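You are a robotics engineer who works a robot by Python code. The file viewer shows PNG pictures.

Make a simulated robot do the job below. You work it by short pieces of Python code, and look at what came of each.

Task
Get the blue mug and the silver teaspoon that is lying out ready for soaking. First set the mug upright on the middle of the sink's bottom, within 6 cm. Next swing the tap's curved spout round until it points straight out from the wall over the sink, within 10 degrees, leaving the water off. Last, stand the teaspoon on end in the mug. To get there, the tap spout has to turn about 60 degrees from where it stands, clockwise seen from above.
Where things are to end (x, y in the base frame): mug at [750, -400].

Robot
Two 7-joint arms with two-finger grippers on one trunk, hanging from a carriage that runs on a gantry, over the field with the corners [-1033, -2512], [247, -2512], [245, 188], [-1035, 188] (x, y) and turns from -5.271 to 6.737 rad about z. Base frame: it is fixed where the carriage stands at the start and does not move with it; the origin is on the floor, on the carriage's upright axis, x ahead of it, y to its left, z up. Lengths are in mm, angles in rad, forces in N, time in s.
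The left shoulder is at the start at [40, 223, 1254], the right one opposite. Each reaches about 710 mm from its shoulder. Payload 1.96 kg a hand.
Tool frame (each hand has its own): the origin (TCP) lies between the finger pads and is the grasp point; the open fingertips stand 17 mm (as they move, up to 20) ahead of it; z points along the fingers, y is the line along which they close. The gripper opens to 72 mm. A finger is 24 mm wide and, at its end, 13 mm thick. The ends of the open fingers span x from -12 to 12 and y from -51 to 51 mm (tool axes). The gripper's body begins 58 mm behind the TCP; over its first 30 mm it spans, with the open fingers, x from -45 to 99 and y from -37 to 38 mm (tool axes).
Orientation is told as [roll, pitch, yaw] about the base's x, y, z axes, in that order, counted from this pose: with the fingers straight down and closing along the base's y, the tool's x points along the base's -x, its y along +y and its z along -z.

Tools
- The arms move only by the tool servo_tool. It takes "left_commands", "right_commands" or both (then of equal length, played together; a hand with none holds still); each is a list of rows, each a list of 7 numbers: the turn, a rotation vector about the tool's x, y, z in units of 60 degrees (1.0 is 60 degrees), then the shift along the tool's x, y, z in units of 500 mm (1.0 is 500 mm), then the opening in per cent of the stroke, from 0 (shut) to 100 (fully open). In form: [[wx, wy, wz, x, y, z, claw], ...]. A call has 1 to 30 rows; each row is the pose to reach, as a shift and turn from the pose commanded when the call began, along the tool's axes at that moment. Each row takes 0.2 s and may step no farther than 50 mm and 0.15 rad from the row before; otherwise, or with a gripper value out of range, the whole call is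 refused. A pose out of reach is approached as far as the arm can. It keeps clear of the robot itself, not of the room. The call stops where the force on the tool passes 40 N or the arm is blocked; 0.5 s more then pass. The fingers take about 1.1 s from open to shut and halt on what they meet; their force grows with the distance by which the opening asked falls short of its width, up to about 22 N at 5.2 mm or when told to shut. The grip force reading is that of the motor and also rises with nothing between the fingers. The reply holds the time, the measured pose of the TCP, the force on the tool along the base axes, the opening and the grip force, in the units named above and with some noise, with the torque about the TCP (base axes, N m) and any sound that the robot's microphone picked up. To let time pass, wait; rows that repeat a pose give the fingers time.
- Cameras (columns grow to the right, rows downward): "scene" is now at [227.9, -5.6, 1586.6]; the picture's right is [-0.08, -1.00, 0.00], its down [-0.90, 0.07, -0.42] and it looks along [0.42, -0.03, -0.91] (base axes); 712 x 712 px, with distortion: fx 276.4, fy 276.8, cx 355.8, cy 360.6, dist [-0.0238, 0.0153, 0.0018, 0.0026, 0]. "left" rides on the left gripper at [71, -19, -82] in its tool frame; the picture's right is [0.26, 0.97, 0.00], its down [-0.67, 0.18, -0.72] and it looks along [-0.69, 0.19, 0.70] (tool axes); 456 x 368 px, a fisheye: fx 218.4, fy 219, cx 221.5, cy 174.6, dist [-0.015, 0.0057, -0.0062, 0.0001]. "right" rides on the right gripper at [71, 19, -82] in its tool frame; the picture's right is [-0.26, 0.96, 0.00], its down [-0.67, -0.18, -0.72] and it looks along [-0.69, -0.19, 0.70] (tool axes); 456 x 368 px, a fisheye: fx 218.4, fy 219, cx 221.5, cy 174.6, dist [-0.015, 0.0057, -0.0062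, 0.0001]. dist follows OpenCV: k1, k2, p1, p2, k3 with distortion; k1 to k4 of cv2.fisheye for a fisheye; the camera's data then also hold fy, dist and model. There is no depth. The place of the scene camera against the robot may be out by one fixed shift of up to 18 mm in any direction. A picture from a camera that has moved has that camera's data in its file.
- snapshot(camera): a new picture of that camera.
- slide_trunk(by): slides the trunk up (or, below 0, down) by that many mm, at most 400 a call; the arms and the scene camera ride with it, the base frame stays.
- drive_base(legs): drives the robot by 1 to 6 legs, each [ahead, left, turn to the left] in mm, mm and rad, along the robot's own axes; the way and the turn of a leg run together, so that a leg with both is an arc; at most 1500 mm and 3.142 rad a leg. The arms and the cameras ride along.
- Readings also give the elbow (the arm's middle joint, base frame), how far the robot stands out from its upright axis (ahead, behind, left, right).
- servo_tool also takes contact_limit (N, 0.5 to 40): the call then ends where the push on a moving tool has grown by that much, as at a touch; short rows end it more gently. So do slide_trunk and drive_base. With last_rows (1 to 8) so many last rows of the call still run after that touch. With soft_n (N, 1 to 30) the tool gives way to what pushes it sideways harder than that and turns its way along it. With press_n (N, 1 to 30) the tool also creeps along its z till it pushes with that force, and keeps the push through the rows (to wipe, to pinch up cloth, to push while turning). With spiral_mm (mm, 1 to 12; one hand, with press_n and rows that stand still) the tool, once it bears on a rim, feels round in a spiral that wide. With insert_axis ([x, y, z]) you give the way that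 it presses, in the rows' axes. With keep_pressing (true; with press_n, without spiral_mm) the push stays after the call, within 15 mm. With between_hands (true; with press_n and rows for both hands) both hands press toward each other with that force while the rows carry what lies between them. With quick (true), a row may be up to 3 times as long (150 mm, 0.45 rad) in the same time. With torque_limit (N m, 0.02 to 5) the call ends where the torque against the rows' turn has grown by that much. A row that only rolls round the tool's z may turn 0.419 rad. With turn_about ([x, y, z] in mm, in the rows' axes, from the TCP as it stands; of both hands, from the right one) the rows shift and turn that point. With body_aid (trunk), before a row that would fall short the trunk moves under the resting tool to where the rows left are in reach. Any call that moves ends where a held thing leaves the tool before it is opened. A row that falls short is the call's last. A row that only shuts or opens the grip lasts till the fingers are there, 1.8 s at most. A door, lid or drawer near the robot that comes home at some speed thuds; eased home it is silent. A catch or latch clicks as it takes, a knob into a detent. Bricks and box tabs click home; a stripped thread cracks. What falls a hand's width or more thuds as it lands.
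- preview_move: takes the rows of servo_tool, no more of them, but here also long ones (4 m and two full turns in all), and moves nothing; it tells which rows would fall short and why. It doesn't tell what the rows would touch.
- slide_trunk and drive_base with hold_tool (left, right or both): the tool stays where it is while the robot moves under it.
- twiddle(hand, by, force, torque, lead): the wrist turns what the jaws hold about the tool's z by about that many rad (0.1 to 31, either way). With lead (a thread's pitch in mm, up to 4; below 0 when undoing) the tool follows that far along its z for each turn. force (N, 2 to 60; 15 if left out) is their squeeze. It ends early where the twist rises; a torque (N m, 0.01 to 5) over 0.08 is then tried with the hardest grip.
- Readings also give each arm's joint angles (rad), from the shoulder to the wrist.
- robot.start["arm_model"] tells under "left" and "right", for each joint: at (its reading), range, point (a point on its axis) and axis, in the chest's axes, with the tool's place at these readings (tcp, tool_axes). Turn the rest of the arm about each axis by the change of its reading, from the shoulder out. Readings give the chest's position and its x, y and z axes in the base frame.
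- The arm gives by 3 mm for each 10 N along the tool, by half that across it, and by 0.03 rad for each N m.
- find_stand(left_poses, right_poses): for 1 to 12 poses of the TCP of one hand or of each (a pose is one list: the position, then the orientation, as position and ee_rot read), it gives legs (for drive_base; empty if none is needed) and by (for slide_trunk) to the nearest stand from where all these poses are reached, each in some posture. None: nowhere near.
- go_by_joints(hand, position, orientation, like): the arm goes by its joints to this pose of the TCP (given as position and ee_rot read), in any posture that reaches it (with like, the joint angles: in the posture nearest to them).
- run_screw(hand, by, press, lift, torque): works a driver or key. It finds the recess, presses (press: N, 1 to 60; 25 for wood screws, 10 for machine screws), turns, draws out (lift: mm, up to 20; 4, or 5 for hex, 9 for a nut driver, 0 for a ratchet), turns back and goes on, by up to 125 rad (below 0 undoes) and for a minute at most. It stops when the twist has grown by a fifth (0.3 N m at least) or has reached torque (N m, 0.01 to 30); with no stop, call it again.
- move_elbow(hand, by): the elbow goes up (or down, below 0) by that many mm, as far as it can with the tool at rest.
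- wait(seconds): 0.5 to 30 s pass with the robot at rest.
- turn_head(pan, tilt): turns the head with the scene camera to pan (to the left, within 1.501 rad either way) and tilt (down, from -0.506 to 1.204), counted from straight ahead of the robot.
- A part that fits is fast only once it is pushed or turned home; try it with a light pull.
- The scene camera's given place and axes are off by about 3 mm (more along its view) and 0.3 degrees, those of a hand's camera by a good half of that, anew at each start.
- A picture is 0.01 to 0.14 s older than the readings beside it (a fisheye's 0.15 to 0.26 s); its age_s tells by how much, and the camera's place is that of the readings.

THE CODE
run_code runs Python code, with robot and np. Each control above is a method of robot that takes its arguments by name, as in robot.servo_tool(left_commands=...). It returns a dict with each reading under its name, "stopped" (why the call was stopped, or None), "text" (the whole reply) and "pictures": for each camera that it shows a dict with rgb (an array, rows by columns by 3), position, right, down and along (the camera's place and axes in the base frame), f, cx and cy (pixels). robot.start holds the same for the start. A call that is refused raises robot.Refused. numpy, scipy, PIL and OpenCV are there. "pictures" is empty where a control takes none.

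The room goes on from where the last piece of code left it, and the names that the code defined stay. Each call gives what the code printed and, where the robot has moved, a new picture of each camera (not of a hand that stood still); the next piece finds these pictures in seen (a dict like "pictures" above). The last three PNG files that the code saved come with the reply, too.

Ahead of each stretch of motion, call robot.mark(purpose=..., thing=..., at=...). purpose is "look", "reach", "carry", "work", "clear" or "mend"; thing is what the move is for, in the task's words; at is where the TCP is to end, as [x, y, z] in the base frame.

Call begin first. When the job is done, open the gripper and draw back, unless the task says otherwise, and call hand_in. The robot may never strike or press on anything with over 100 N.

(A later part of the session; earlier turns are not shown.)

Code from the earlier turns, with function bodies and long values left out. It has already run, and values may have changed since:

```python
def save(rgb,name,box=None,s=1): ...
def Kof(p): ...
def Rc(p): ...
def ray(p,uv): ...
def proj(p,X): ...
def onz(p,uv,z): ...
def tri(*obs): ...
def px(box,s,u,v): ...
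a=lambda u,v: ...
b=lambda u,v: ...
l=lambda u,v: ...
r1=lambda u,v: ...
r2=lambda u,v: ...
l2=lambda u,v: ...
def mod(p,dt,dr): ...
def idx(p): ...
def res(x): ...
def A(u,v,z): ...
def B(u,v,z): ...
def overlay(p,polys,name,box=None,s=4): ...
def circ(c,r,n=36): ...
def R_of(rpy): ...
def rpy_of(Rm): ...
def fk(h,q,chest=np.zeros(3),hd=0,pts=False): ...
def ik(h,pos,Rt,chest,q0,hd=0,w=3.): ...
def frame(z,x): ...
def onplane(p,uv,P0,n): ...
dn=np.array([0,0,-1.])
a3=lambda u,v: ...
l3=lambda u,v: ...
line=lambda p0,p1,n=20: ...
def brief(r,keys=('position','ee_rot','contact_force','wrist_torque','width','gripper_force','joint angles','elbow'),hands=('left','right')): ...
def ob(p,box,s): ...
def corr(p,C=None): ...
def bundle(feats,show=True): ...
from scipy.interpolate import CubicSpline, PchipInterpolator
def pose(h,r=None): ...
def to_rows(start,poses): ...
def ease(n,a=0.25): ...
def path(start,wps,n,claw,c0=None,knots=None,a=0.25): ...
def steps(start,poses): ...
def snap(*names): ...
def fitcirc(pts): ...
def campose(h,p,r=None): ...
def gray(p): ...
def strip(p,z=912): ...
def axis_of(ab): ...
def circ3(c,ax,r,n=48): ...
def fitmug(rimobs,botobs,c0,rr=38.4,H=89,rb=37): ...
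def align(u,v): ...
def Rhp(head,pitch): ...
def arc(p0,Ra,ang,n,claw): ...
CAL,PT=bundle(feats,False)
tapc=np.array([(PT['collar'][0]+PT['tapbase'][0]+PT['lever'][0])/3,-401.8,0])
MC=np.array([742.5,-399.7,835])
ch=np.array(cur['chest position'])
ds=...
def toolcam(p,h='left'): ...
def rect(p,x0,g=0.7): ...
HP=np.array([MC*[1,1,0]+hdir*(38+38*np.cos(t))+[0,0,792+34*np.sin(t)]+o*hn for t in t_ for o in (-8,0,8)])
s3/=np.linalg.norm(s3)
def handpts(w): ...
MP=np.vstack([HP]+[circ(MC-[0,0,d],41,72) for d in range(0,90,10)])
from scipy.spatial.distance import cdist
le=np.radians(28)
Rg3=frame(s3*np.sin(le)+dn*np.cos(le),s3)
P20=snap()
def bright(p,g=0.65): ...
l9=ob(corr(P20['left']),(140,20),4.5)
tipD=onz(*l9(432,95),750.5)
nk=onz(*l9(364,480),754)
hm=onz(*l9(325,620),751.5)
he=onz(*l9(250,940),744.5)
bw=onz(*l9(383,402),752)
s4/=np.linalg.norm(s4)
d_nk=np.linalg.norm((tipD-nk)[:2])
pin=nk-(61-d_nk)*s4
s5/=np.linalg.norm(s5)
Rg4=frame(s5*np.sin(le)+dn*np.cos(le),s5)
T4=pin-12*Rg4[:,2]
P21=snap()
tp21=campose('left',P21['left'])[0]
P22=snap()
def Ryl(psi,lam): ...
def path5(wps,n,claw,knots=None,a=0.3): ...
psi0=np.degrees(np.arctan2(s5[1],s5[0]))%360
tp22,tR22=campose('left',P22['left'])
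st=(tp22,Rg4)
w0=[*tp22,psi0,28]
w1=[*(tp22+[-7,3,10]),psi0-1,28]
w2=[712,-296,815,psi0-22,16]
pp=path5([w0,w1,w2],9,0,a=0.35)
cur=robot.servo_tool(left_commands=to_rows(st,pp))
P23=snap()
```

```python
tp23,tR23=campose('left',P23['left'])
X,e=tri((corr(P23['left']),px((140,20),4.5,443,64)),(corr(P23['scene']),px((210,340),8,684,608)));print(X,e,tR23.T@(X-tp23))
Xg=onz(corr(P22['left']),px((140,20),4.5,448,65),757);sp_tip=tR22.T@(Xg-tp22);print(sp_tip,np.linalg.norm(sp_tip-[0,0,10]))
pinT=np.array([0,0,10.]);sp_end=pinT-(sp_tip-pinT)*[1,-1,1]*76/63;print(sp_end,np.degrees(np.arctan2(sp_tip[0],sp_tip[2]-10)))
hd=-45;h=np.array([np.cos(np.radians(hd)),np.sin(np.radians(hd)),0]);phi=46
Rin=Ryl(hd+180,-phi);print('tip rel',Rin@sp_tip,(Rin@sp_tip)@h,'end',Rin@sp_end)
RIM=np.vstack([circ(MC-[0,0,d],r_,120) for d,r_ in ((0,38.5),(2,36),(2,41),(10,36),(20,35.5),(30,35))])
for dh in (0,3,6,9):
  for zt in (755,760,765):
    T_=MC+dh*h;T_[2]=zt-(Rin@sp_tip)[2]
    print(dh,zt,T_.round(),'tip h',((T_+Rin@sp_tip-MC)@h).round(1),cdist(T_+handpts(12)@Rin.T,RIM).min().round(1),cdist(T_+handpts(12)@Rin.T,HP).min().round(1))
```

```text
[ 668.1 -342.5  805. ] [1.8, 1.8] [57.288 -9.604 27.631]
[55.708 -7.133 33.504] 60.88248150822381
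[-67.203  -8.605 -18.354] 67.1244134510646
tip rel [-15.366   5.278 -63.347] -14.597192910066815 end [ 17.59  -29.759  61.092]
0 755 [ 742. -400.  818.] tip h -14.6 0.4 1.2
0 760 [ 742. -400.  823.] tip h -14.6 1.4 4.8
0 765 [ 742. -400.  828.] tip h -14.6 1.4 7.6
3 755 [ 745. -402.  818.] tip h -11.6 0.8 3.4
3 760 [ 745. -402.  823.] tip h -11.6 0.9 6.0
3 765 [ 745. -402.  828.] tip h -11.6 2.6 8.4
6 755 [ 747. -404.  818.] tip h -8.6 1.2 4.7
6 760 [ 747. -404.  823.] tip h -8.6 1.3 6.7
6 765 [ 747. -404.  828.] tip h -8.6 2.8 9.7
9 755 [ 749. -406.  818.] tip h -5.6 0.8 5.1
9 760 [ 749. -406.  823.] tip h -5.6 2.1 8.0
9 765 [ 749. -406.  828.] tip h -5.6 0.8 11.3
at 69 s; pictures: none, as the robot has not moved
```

```python
sp_tip=np.array([56.3,-8,31.5]);sp_end=pinT-(sp_tip-pinT)*[1,-1,1]*77/61
def handpts(w):
    out=[]
    zz=[-55,-25,0,10,14,17];yi=[20,10,3,0,1.5,5];yo=[35,24,17,14.5,13,11]
    for z in np.arange(-55,18,2):
        f=(z+75)/85*w/2;a_=np.interp(z,zz,yi)+f;b_=np.interp(z,zz,yo)+f;xx=12 if z<12 else 10
        for sg in(-1,1):
            for x in np.linspace(-xx,xx,7):
                for y in (a_,(a_+b_)/2,b_): out.append([x,sg*y,z])
    for x in(-45,-20,0,22):
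        for y in np.linspace(-38,38,9): out.append([x,y,-58])
    for y in (-37,-19,0): out+= [[82,y,-70],[99,y,-88],[60,y,-90]]
    return np.array(out)
HPt=np.vstack([handpts(12),np.linspace(pinT,sp_end,20)])
for phi in (34,38,42,46,50,54):
    Rin=Ryl(hd+180,-phi);best=None
    for zt in range(753,785):
        for dh in range(-2,16):
            T_=MC+dh*h;T_[2]=zt-(Rin@sp_tip)[2];c=cdist(T_+HPt@Rin.T,np.vstack([RIM,HP])).min()
            if c>4 and (best is None or c>best[2]): best=(zt,dh,c,T_.round(1),((T_+Rin@sp_tip-MC)@h).round(1))
        if best: break
    print(phi,best)
```

```text
34 (763, 8, np.float64(4.494182022026335), array([ 748.2, -405.4,  820.6]), np.float64(-21.1))
38 (764, 7, np.float64(4.243266789195544), array([ 747.4, -404.6,  823.5]), np.float64(-18.0))
42 (764, 8, np.float64(4.225333121425405), array([ 748.2, -405.4,  825.1]), np.float64(-12.8))
46 (765, 8, np.float64(4.279519454055932), array([ 748.2, -405.4,  827.4]), np.float64(-8.5))
50 (767, 7, np.float64(4.464034080350852), array([ 747.4, -404.6,  830.4]), np.float64(-5.1))
54 (767, 9, np.float64(4.111451129448136), array([ 748.9, -406.1,  831.1]), np.float64(1.4))
at 69 s; pictures: none, as the robot has not moved
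```

```python
Rin=Ryl(135,-46);Tin=np.array([748.2,-405.4,827.4]);Tpre=Tin+[0,0,88]
w0=[*tp23,psi0-22,16];st=(tp23,Ryl(psi0-22,16))
pp=path5([w0,[718,-322,890,172,-14],[*Tpre,135,-46]],20,0,a=0.25);print(steps(st,pp))
q=np.array(cur['left_joint angles']);ok=True
for p_,R_,c in pp[::2]+[pp[-1],(Tin,Rin,0)]:
    q,e,er=ik('left',p_,R_,ch,q,-0.297);J=fk('left',q,ch,-0.297,pts=True)[2]
    dm=cdist(p_+np.linspace(sp_tip,sp_end,20)@R_.T,MP).min()
    print(p_.round(),q.round(2),round(e,1),'spoon-mug',dm.round(),'cam',(p_+R_@[105,-19,-100]).round(),'wrist',J[5].round(),round(ds(J[5])))
pv=robot.preview_move(left_commands=to_rows(st,pp+[(Tin,Rin,0)]))['text'];print(pv)
```

```text
(np.float64(14.5), np.float64(0.12))
[ 712. -297.  817.] [ 1.96  0.09  0.05  1.39 -0.17 -0.74  0.98] 0.0 spoon-mug 38.0 cam [ 664. -356.  942.] wrist [ 750. -269.  984.] 194
[ 712. -298.  827.] [ 2.    0.04  0.02  1.43 -0.17 -0.72  0.93] 0.0 spoon-mug 39.0 cam [ 654. -356.  948.] wrist [ 745. -277.  996.] 182
[ 713. -300.  845.] [ 2.09 -0.06 -0.02  1.51 -0.16 -0.67  0.82] 0.0 spoon-mug 44.0 cam [ 635. -353.  958.] wrist [ 733. -292. 1017.] 162
[ 714. -307.  866.] [ 2.19 -0.17 -0.05  1.61 -0.16 -0.56  0.69] 0.0 spoon-mug 52.0 cam [ 614. -345.  965.] wrist [ 713. -307. 1039.] 149
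[ 716. -315.  882.] [ 2.28 -0.27 -0.06  1.72 -0.17 -0.42  0.55] 0.0 spoon-mug 53.0 cam [ 598. -333.  965.] wrist [ 691. -315. 1053.] 150
[ 719. -326.  893.] [ 2.35 -0.33 -0.07  1.82 -0.19 -0.23  0.4 ] 0.0 spoon-mug 52.0 cam [ 589. -319.  959.] wrist [ 670. -316. 1059.] 163
[ 725. -343.  903.] [ 2.38 -0.35 -0.06  1.88 -0.21 -0.03  0.24] 0.0 spoon-mug 43.0 cam [ 590. -309.  948.] wrist [ 657. -316. 1059.] 174
[ 734. -368.  910.] [ 2.37 -0.35 -0.06  1.89 -0.28  0.16  0.07] 0.0 spoon-mug 22.0 cam [ 603. -307.  934.] wrist [ 652. -316. 1053.] 179
[ 743. -391.  914.] [ 2.32 -0.33 -0.08  1.86 -0.37  0.3  -0.08] 0.0 spoon-mug 24.0 cam [ 620. -312.  919.] wrist [ 655. -317. 1043.] 180
[ 748. -404.  915.] [ 2.28 -0.31 -0.09  1.83 -0.43  0.36 -0.17] 0.0 spoon-mug 34.0 cam [ 631. -316.  910.] wrist [ 660. -317. 1036.] 179
[ 748. -405.  915.] [ 2.27 -0.31 -0.09  1.82 -0.44  0.36 -0.18] 0.0 spoon-mug 34.0 cam [ 632. -316.  909.] wrist [ 660. -317. 1036.] 179
[ 748. -405.  827.] [ 1.97 -0.29 -0.11  1.66 -0.38  0.49 -0.21] 0.0 spoon-mug 17.0 cam [ 632. -316.  821.] wrist [ 660. -317.  948.] 233
every row is in reach
at 69 s; pictures: scene
```

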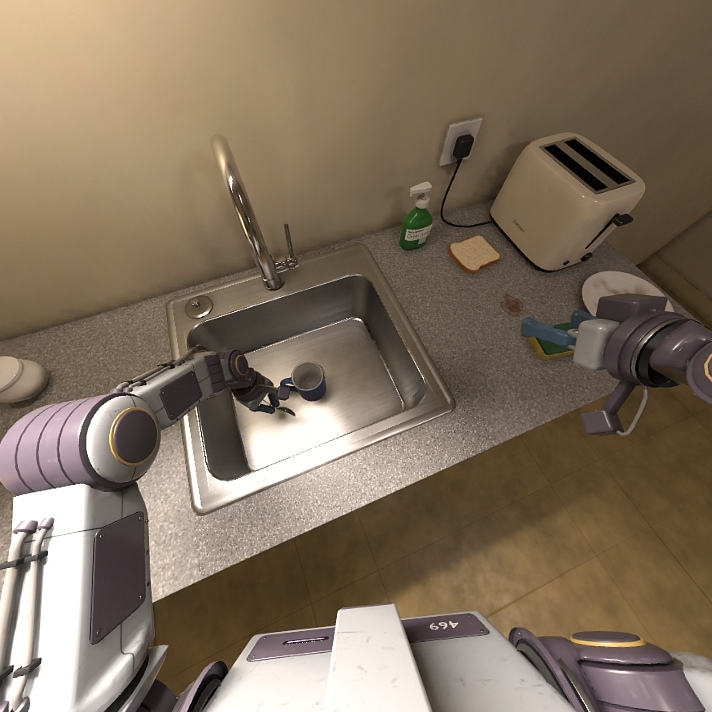

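```python
robot.mark(purpose='carry',thing='silver teaspoon',at=Tin.tolist())
cur=robot.servo_tool(left_commands=to_rows(st,pp));brief(cur,hands=('left',))
P24=snap();sl2=campose('left',P24['left']);print(sl2[0],Tpre)
pl=[np.array([sl2[0]+sl2[1]@sp_tip,sl2[0]+sl2[1]@sp_end]),circ(MC,38.4)]
overlay(corr(bright(P24['left'])),pl,'a.png',(130,0,370,250),4)
overlay(corr(P24['scene']),pl,'b.png',(240,320,360,430),8)
```

```text
t 73.6 stopped None base [242.7, -346.5, -0.293] chest [242.6, -350.3, 1125.5]
  left {'position': [749.3, -402.8, 915.5], 'ee_rot': [0.0, -0.802, -0.789], 'contact_force': [0.4, -0.8, -0.5], 'wrist_torque': [-0.01, 0.0, -0.01], 'width': 2.3, 'gripper_force': 18.7, 'joint angles': [2.269, -0.127, 0.068, 1.838, -0.286, 0.339, -0.323], 'elbow': [542.1, -244.9, 1270.2]}
[ 747.988 -405.47   914.919] [ 748.2 -405.4  915.4]
at 74 s; pictures: scene, left, a.png, b.png
```

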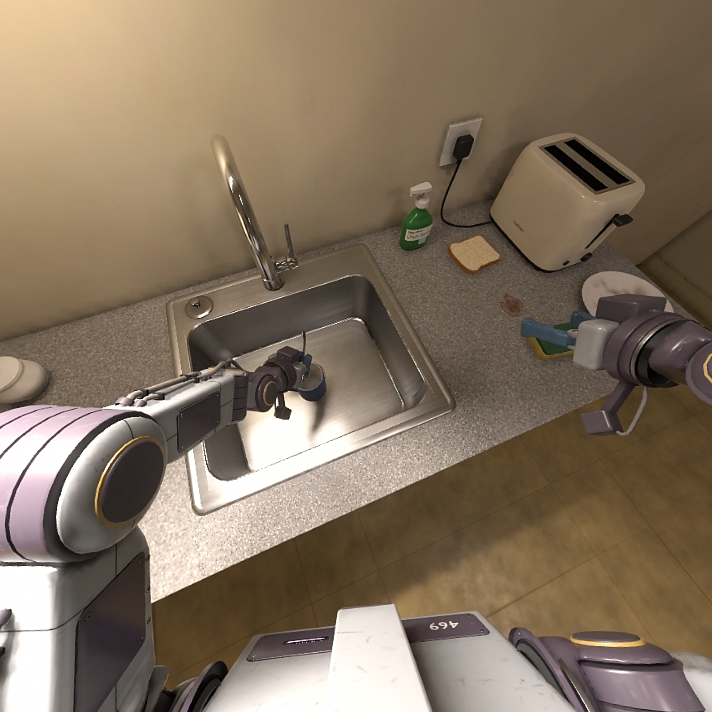

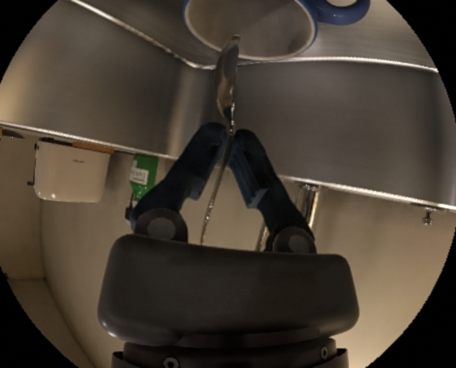

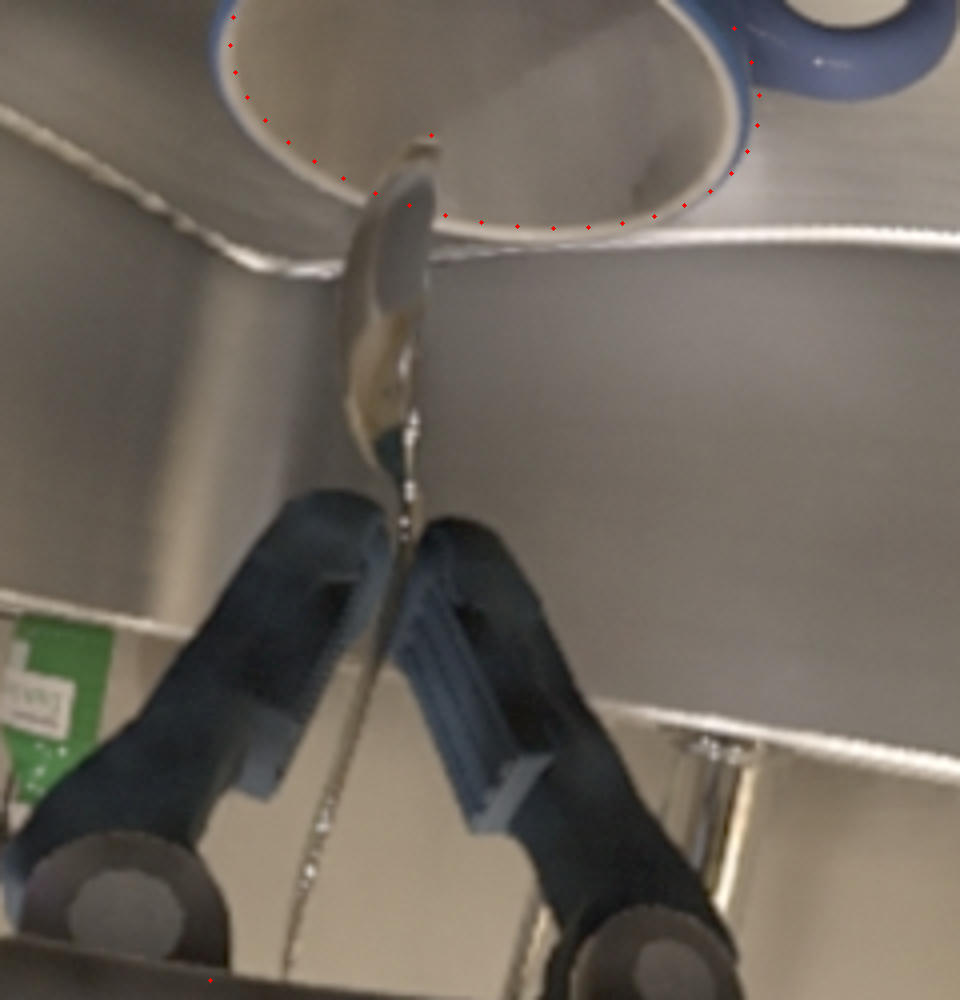

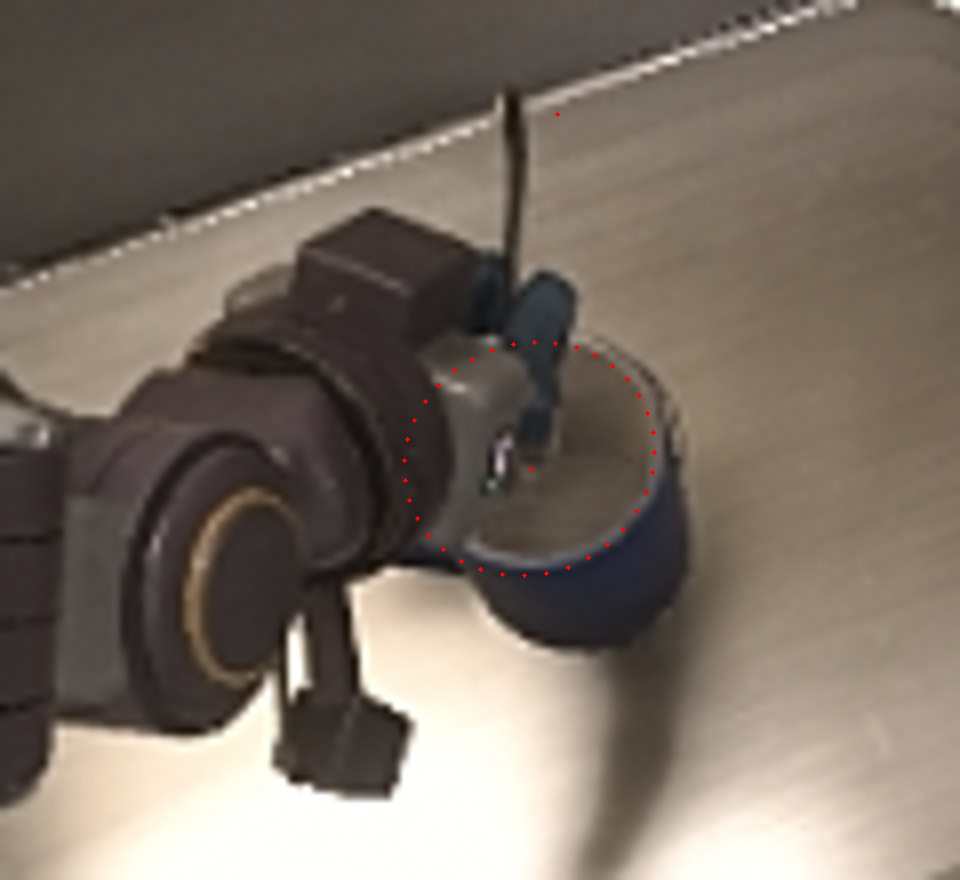

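```python
l10=ob(P24['left'],(130,0),4)
rimo=[l10(*uv) for uv in [(232,2),(224,50),(241,110),(290,160),(350,195),(450,225),(550,235),(640,221),(710,178),(734,120),(719,60),(665,3)]]
cM,aM,f_=fitmug(rimo,[],MC);print(cM,aM,f_.round(1))
for z in (832,835,838): print(z,fitcirc([onz(corr(p),uv,z) for p,uv in rimo]))
sc_=ob(P23['scene'],(210,340),8)
for z in (832,835,838): print('scene',z,fitcirc([onz(corr(P23['scene']),sc_(*uv)[1],z) for uv in [(658,280),(690,208),(780,173),(870,212),(902,290),(865,370),(785,400),(695,365)]]))
```

```text
[ 745.095 -404.273  834.264] [ 0.    -0.007  1.   ] [ 0.5 -0.4 -0.2 -0.   0.3 -0.1  0.1 -0.1 -0.1  0.2  0.4 -0.5]
832 (array([ 747.3, -405.8]), np.float64(39.3))
835 (array([ 744.3, -403.6]), np.float64(38.0))
838 (array([ 741.3, -401.5]), np.float64(36.7))
scene 832 (array([ 746.2, -404. ]), np.float64(37.8))
scene 835 (array([ 744.9, -404.1]), np.float64(37.6))
scene 838 (array([ 743.6, -404.1]), np.float64(37.4))
at 74 s; pictures: none, as the robot has not moved
```

```python
MC=np.array([744.8,-404,834.5]);Tin=MC+8*h;Tin[2]=827
st=(sl2[0]+[0.4,0.8,0],Rin);mid=Tin+[0,0,15]
cur=robot.servo_tool(left_commands=to_rows(st,path(st,[(mid,Rin)],6,0,a=0.35)));brief(cur,hands=('left',))
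if not cur['stopped']:
    st=(mid,Rin)
    cur=robot.servo_tool(left_commands=to_rows(st,[(mid-[0,0,5*i],Rin,0) for i in range(1,4)]),contact_limit=2);brief(cur,hands=('left',))
P25=snap();sl2=campose('left',P25['left']);print(sl2[0],Tin)
save(bright(P25['left'])['rgb'],'a.png',(110,0,370,250),4)
save(P25['scene']['rgb'],'b.png',(240,320,360,430),8)
```

```text
t 75.2 stopped None base [242.7, -346.5, -0.293] chest [242.7, -350.3, 1125.5]
  left {'position': [749.6, -408.7, 842.1], 'ee_rot': [0.0, -0.802, -0.787], 'contact_force': [0.1, 0.7, -1.1], 'wrist_torque': [0.01, -0.02, 0.0], 'width': 2.3, 'gripper_force': 18.6, 'joint angles': [2.011, -0.141, 0.054, 1.688, -0.276, 0.44, -0.353], 'elbow': [568.5, -257.0, 1209.3]}
t 76.2 stopped None base [242.7, -346.5, -0.293] chest [242.7, -350.3, 1125.5]
  left {'position': [750.4, -409.2, 829.0], 'ee_rot': [0.0, -0.802, -0.787], 'contact_force': [0.7, -0.2, 0.8], 'wrist_torque': [0.01, -0.03, 0.02], 'width': 2.3, 'gripper_force': 18.8, 'joint angles': [1.96, -0.143, 0.049, 1.651, -0.276, 0.454, -0.358], 'elbow': [571.8, -260.9, 1199.9]}
[ 751.115 -408.99   827.219] [ 750.457 -409.657  827.   ]
at 76 s; pictures: scene, left, a.png, b.png
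```

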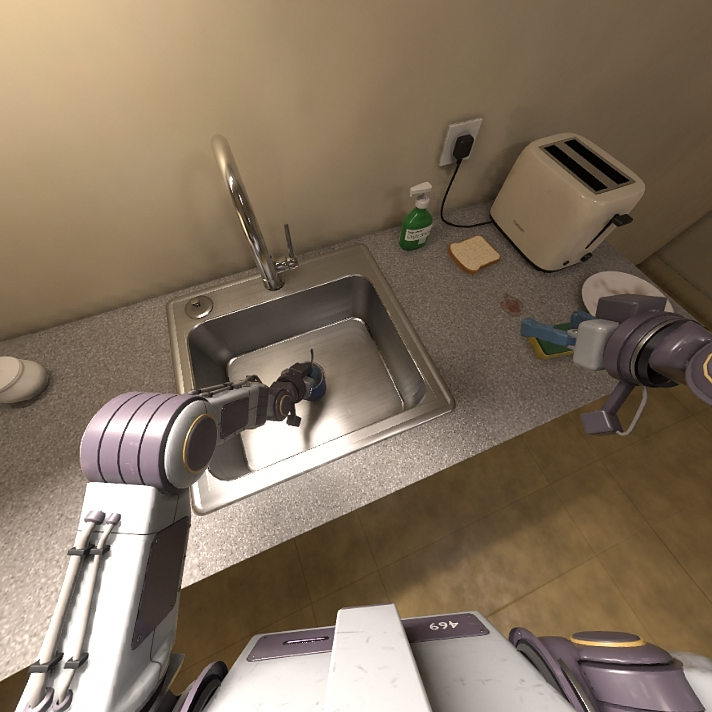

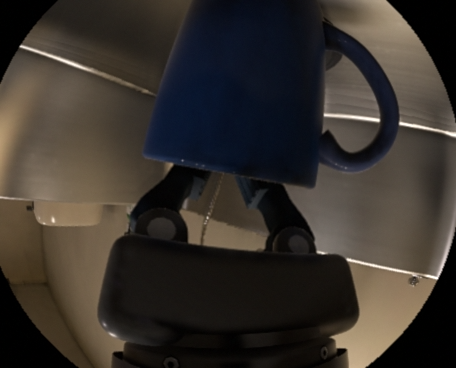

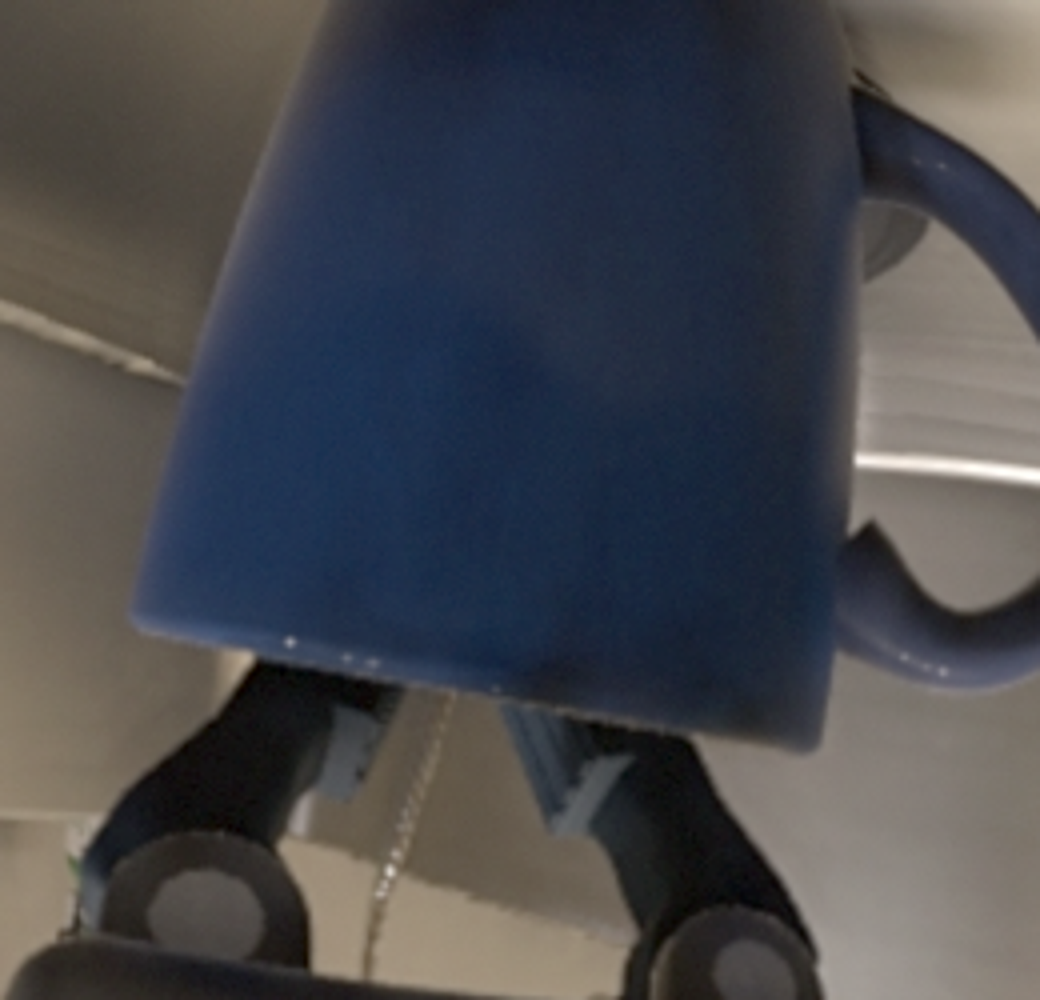

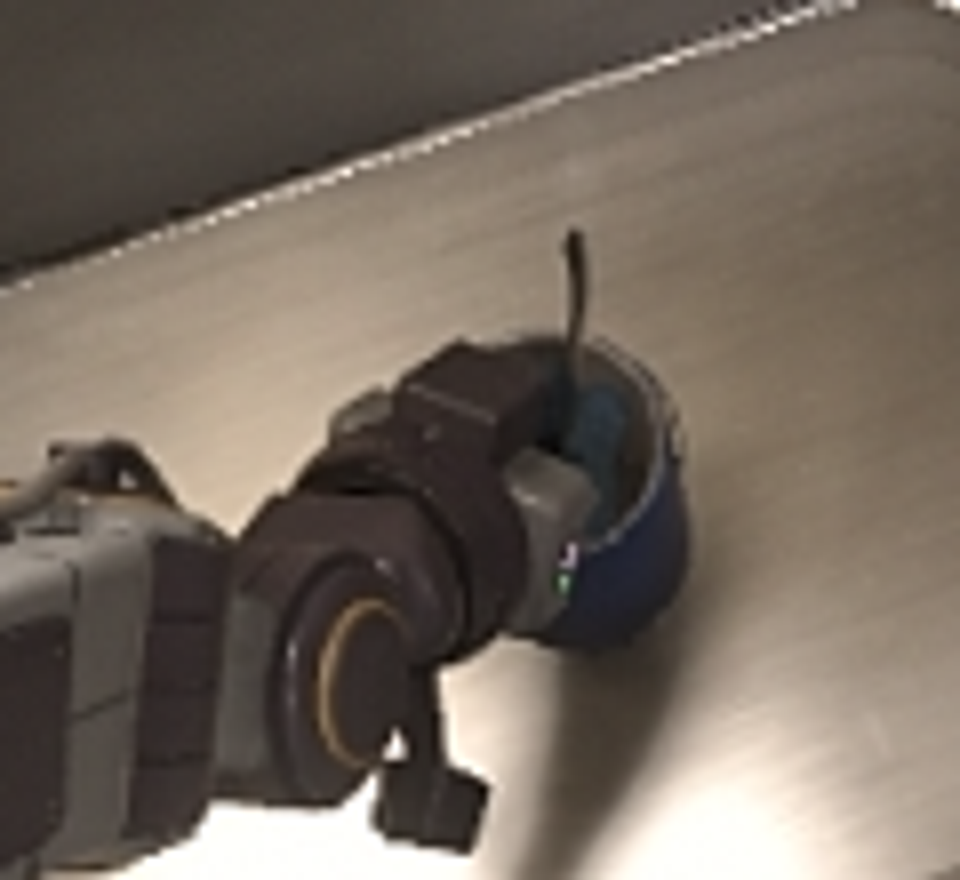

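```python
st=(Tin,Rin);fin=np.array([670,-230,1050.])
pw=path5([[*Tin,135,-46],[*(Tin-22*h+[0,0,36]),135,-46],[720,-372,965,137,-40],[*fin,150,-25]],15,18,knots=[0,0.22,0.55,1],a=0.25)
pw=[(p_,R_,18 if p_[2]<900 else 100) for p_,R_,c in pw]
pp=[(Tin,Rin,18)]*3+pw;print(steps(st,pp))
print([(p_+R_@[105,-19,-100]).round().tolist() for p_,R_,c in pw[5:]])
pv=robot.preview_move(left_commands=to_rows(st,pp))['text'];print(pv)
assert 'every row' in pv and steps(st,pp)[0]<49
robot.mark(purpose='clear',thing='silver teaspoon',at=fin.tolist())
cur=robot.servo_tool(left_commands=to_rows(st,pp));brief(cur);print(cur['text'][-150:])
P26=snap()
save(P26['scene']['rgb'],'a.png',(260,330,360,420),10)
save(P26['scene']['rgb'],'b.png',(160,110,400,430),3.5)
```

```text
(np.float64(36.3), np.float64(0.073))
[[612.0, -298.0, 905.0], [607.0, -293.0, 941.0], [602.0, -288.0, 972.0], [594.0, -277.0, 999.0], [583.0, -260.0, 1025.0], [571.0, -238.0, 1049.0], [558.0, -213.0, 1071.0], [549.0, -194.0, 1085.0], [543.0, -182.0, 1094.0], [541.0, -178.0, 1096.0]]
every row is in reach
t 80.7 stopped None base [242.7, -346.5, -0.293] chest [242.7, -350.3, 1125.1]
  left {'position': [669.5, -229.5, 1049.1], 'ee_rot': [0.0, -0.442, -0.525], 'contact_force': [0.3, -0.6, 0.3], 'wrist_torque': [0.02, 0.0, 0.01], 'width': 71.7, 'gripper_force': 0.2, 'joint angles': [2.96, -0.255, -0.412, 2.267, -0.56, -0.332, -0.232], 'elbow': [395.0, -220.5, 1373.3]}
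  right {'position': [541.6, -723.1, 1168.8], 'ee_rot': [0.003, -0.788, -0.217], 'contact_force': [-0.1, 0.5, 0.7], 'wrist_torque': [0.01, -0.02, -0.01], 'width': 54.1, 'gripper_force': 0.2, 'joint angles': [2.875, 1.026, 1.002, 2.135, 1.281, -0.187, -0.565], 'elbow': [209.5, -793.7, 1272.5]}
.0]
chest position: [242.7, -350.3, 1125.1]
chest axes: [[0.9561, -0.293, 0.0], [0.293, 0.9561, 0.0], [0.0, 0.0, 1.0]]
head pan, tilt: [-0.082, 1.136]
at 81 s; pictures: scene, left, a.png, b.png
```

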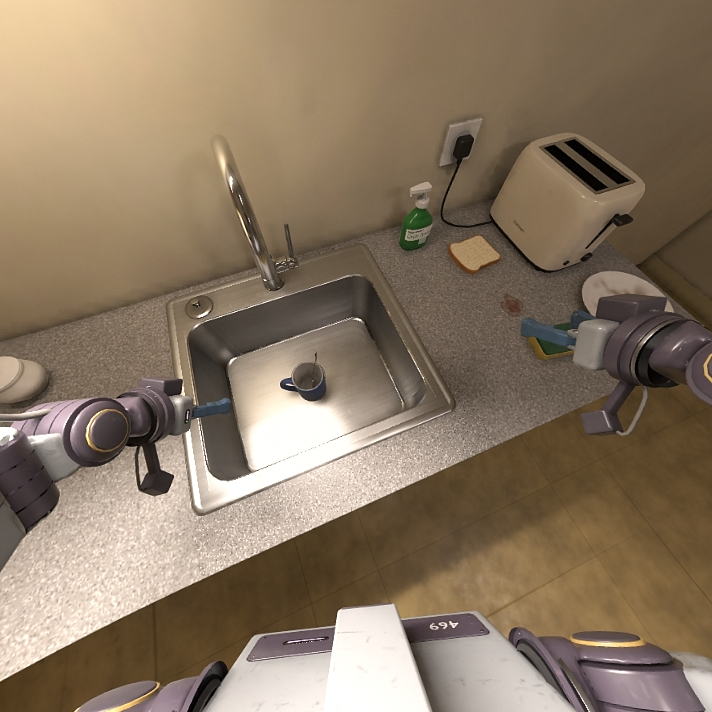

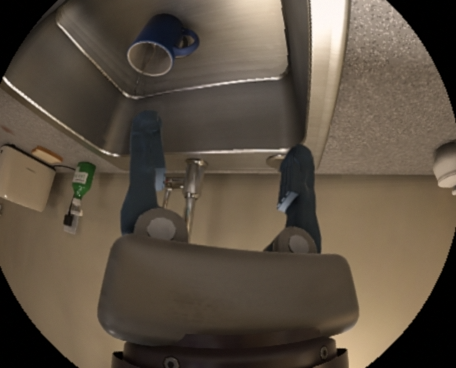

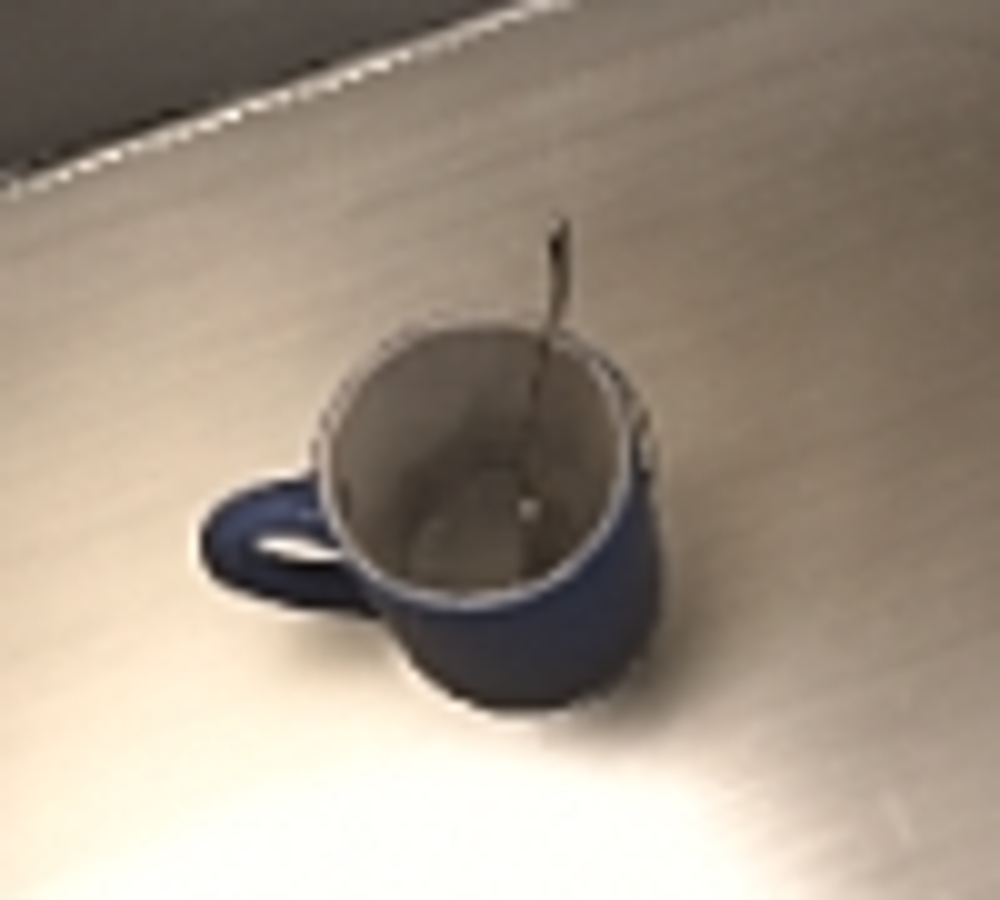

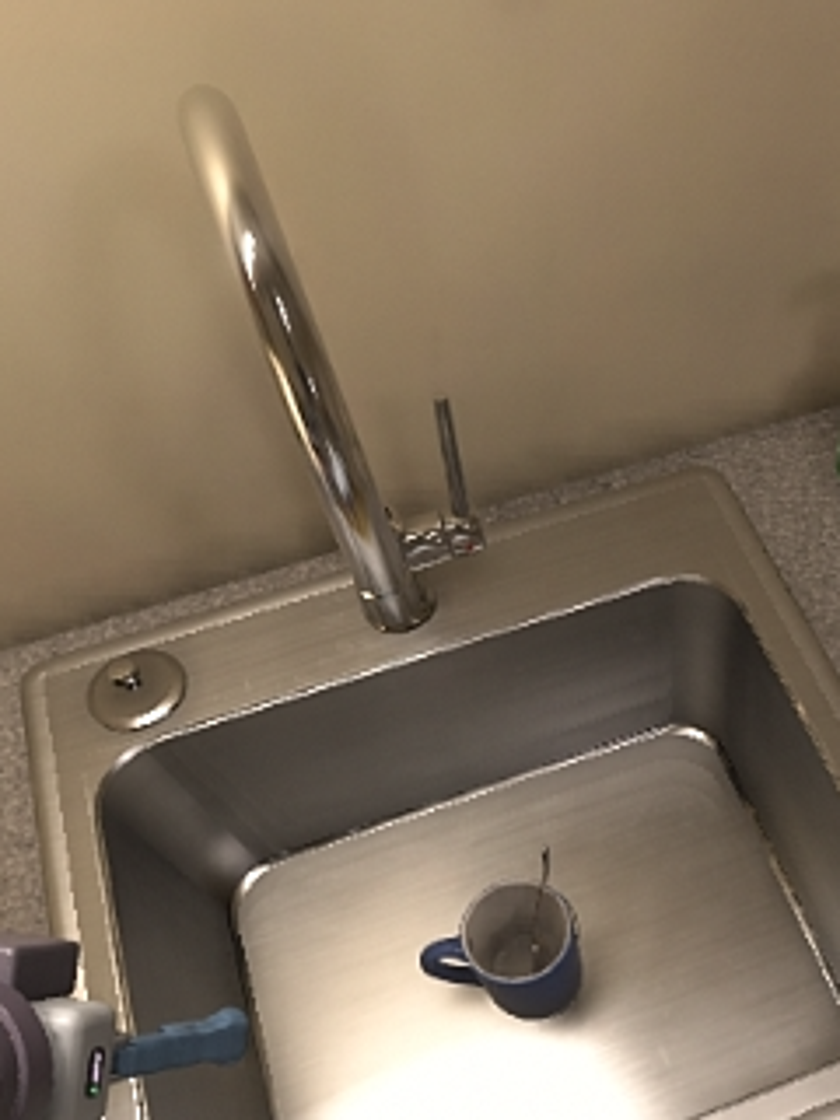

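```python
pc=corr(P26['scene']);f1=ob(pc,(260,330),10);f2=ob(pc,(160,110),3.5)
print('mug',fitcirc([onz(*f1(*uv),834.5) for uv in [(322,470),(365,365),(480,318),(590,368),(628,460),(580,562),(475,602),(370,558)]]))
o_=onz(*f2(388,617),1117);print('outlet',o_,np.degrees(np.arctan2(o_[1]-tapc[1],-(o_[0]-tapc[0]))))
print('lever tip now/at start',proj(pc,PT['lever']),f2(441,399)[1])
save(bright(P26['left'])['rgb'],'a.png',(100,0,220,110),8)
```

```text
mug (array([ 744.9, -403.9]), np.float64(37.4))
outlet [ 789.437 -402.469 1117.   ] -0.2000440522600052
lever tip now/at start [[284.427 223.831]] (285.5, 223.5)
at 81 s; pictures: a.png
```

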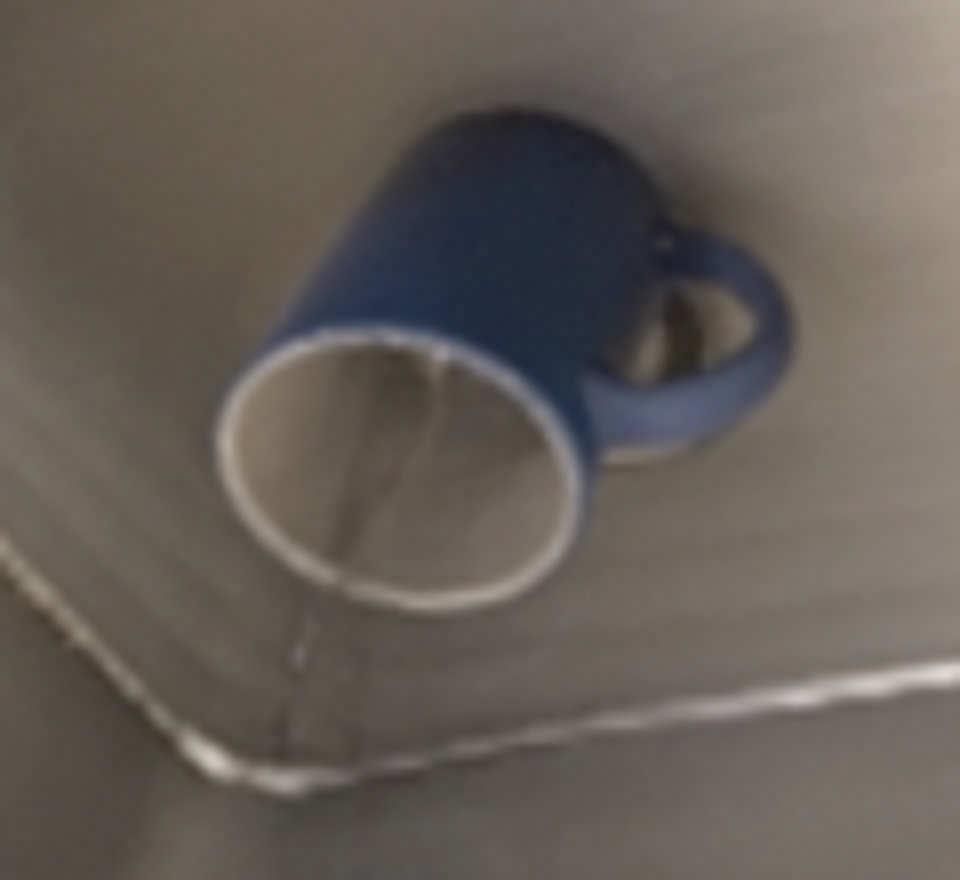

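```python
f3=ob(corr(P26['left']),(100,0),8)
E_,e=tri(f3(283,760),f1(562,215));Rm_=onz(*f1(549,340),834.5);d=E_-Rm_;print(E_,e,Rm_,onz(*f3(335,572),834.5),np.degrees(np.arctan2(np.linalg.norm(d[:2]),d[2])),np.linalg.norm(d))
```

```text
[ 782.4 -442.8  870.9] [1.4, 1.4] [ 768.018 -430.638  834.5  ] [ 765.069 -430.355  834.5  ] 27.359451414146186 40.98449028407961
at 81 s; pictures: none, as the robot has not moved
```

Request:
hand_in()

```text
Handed in.
```

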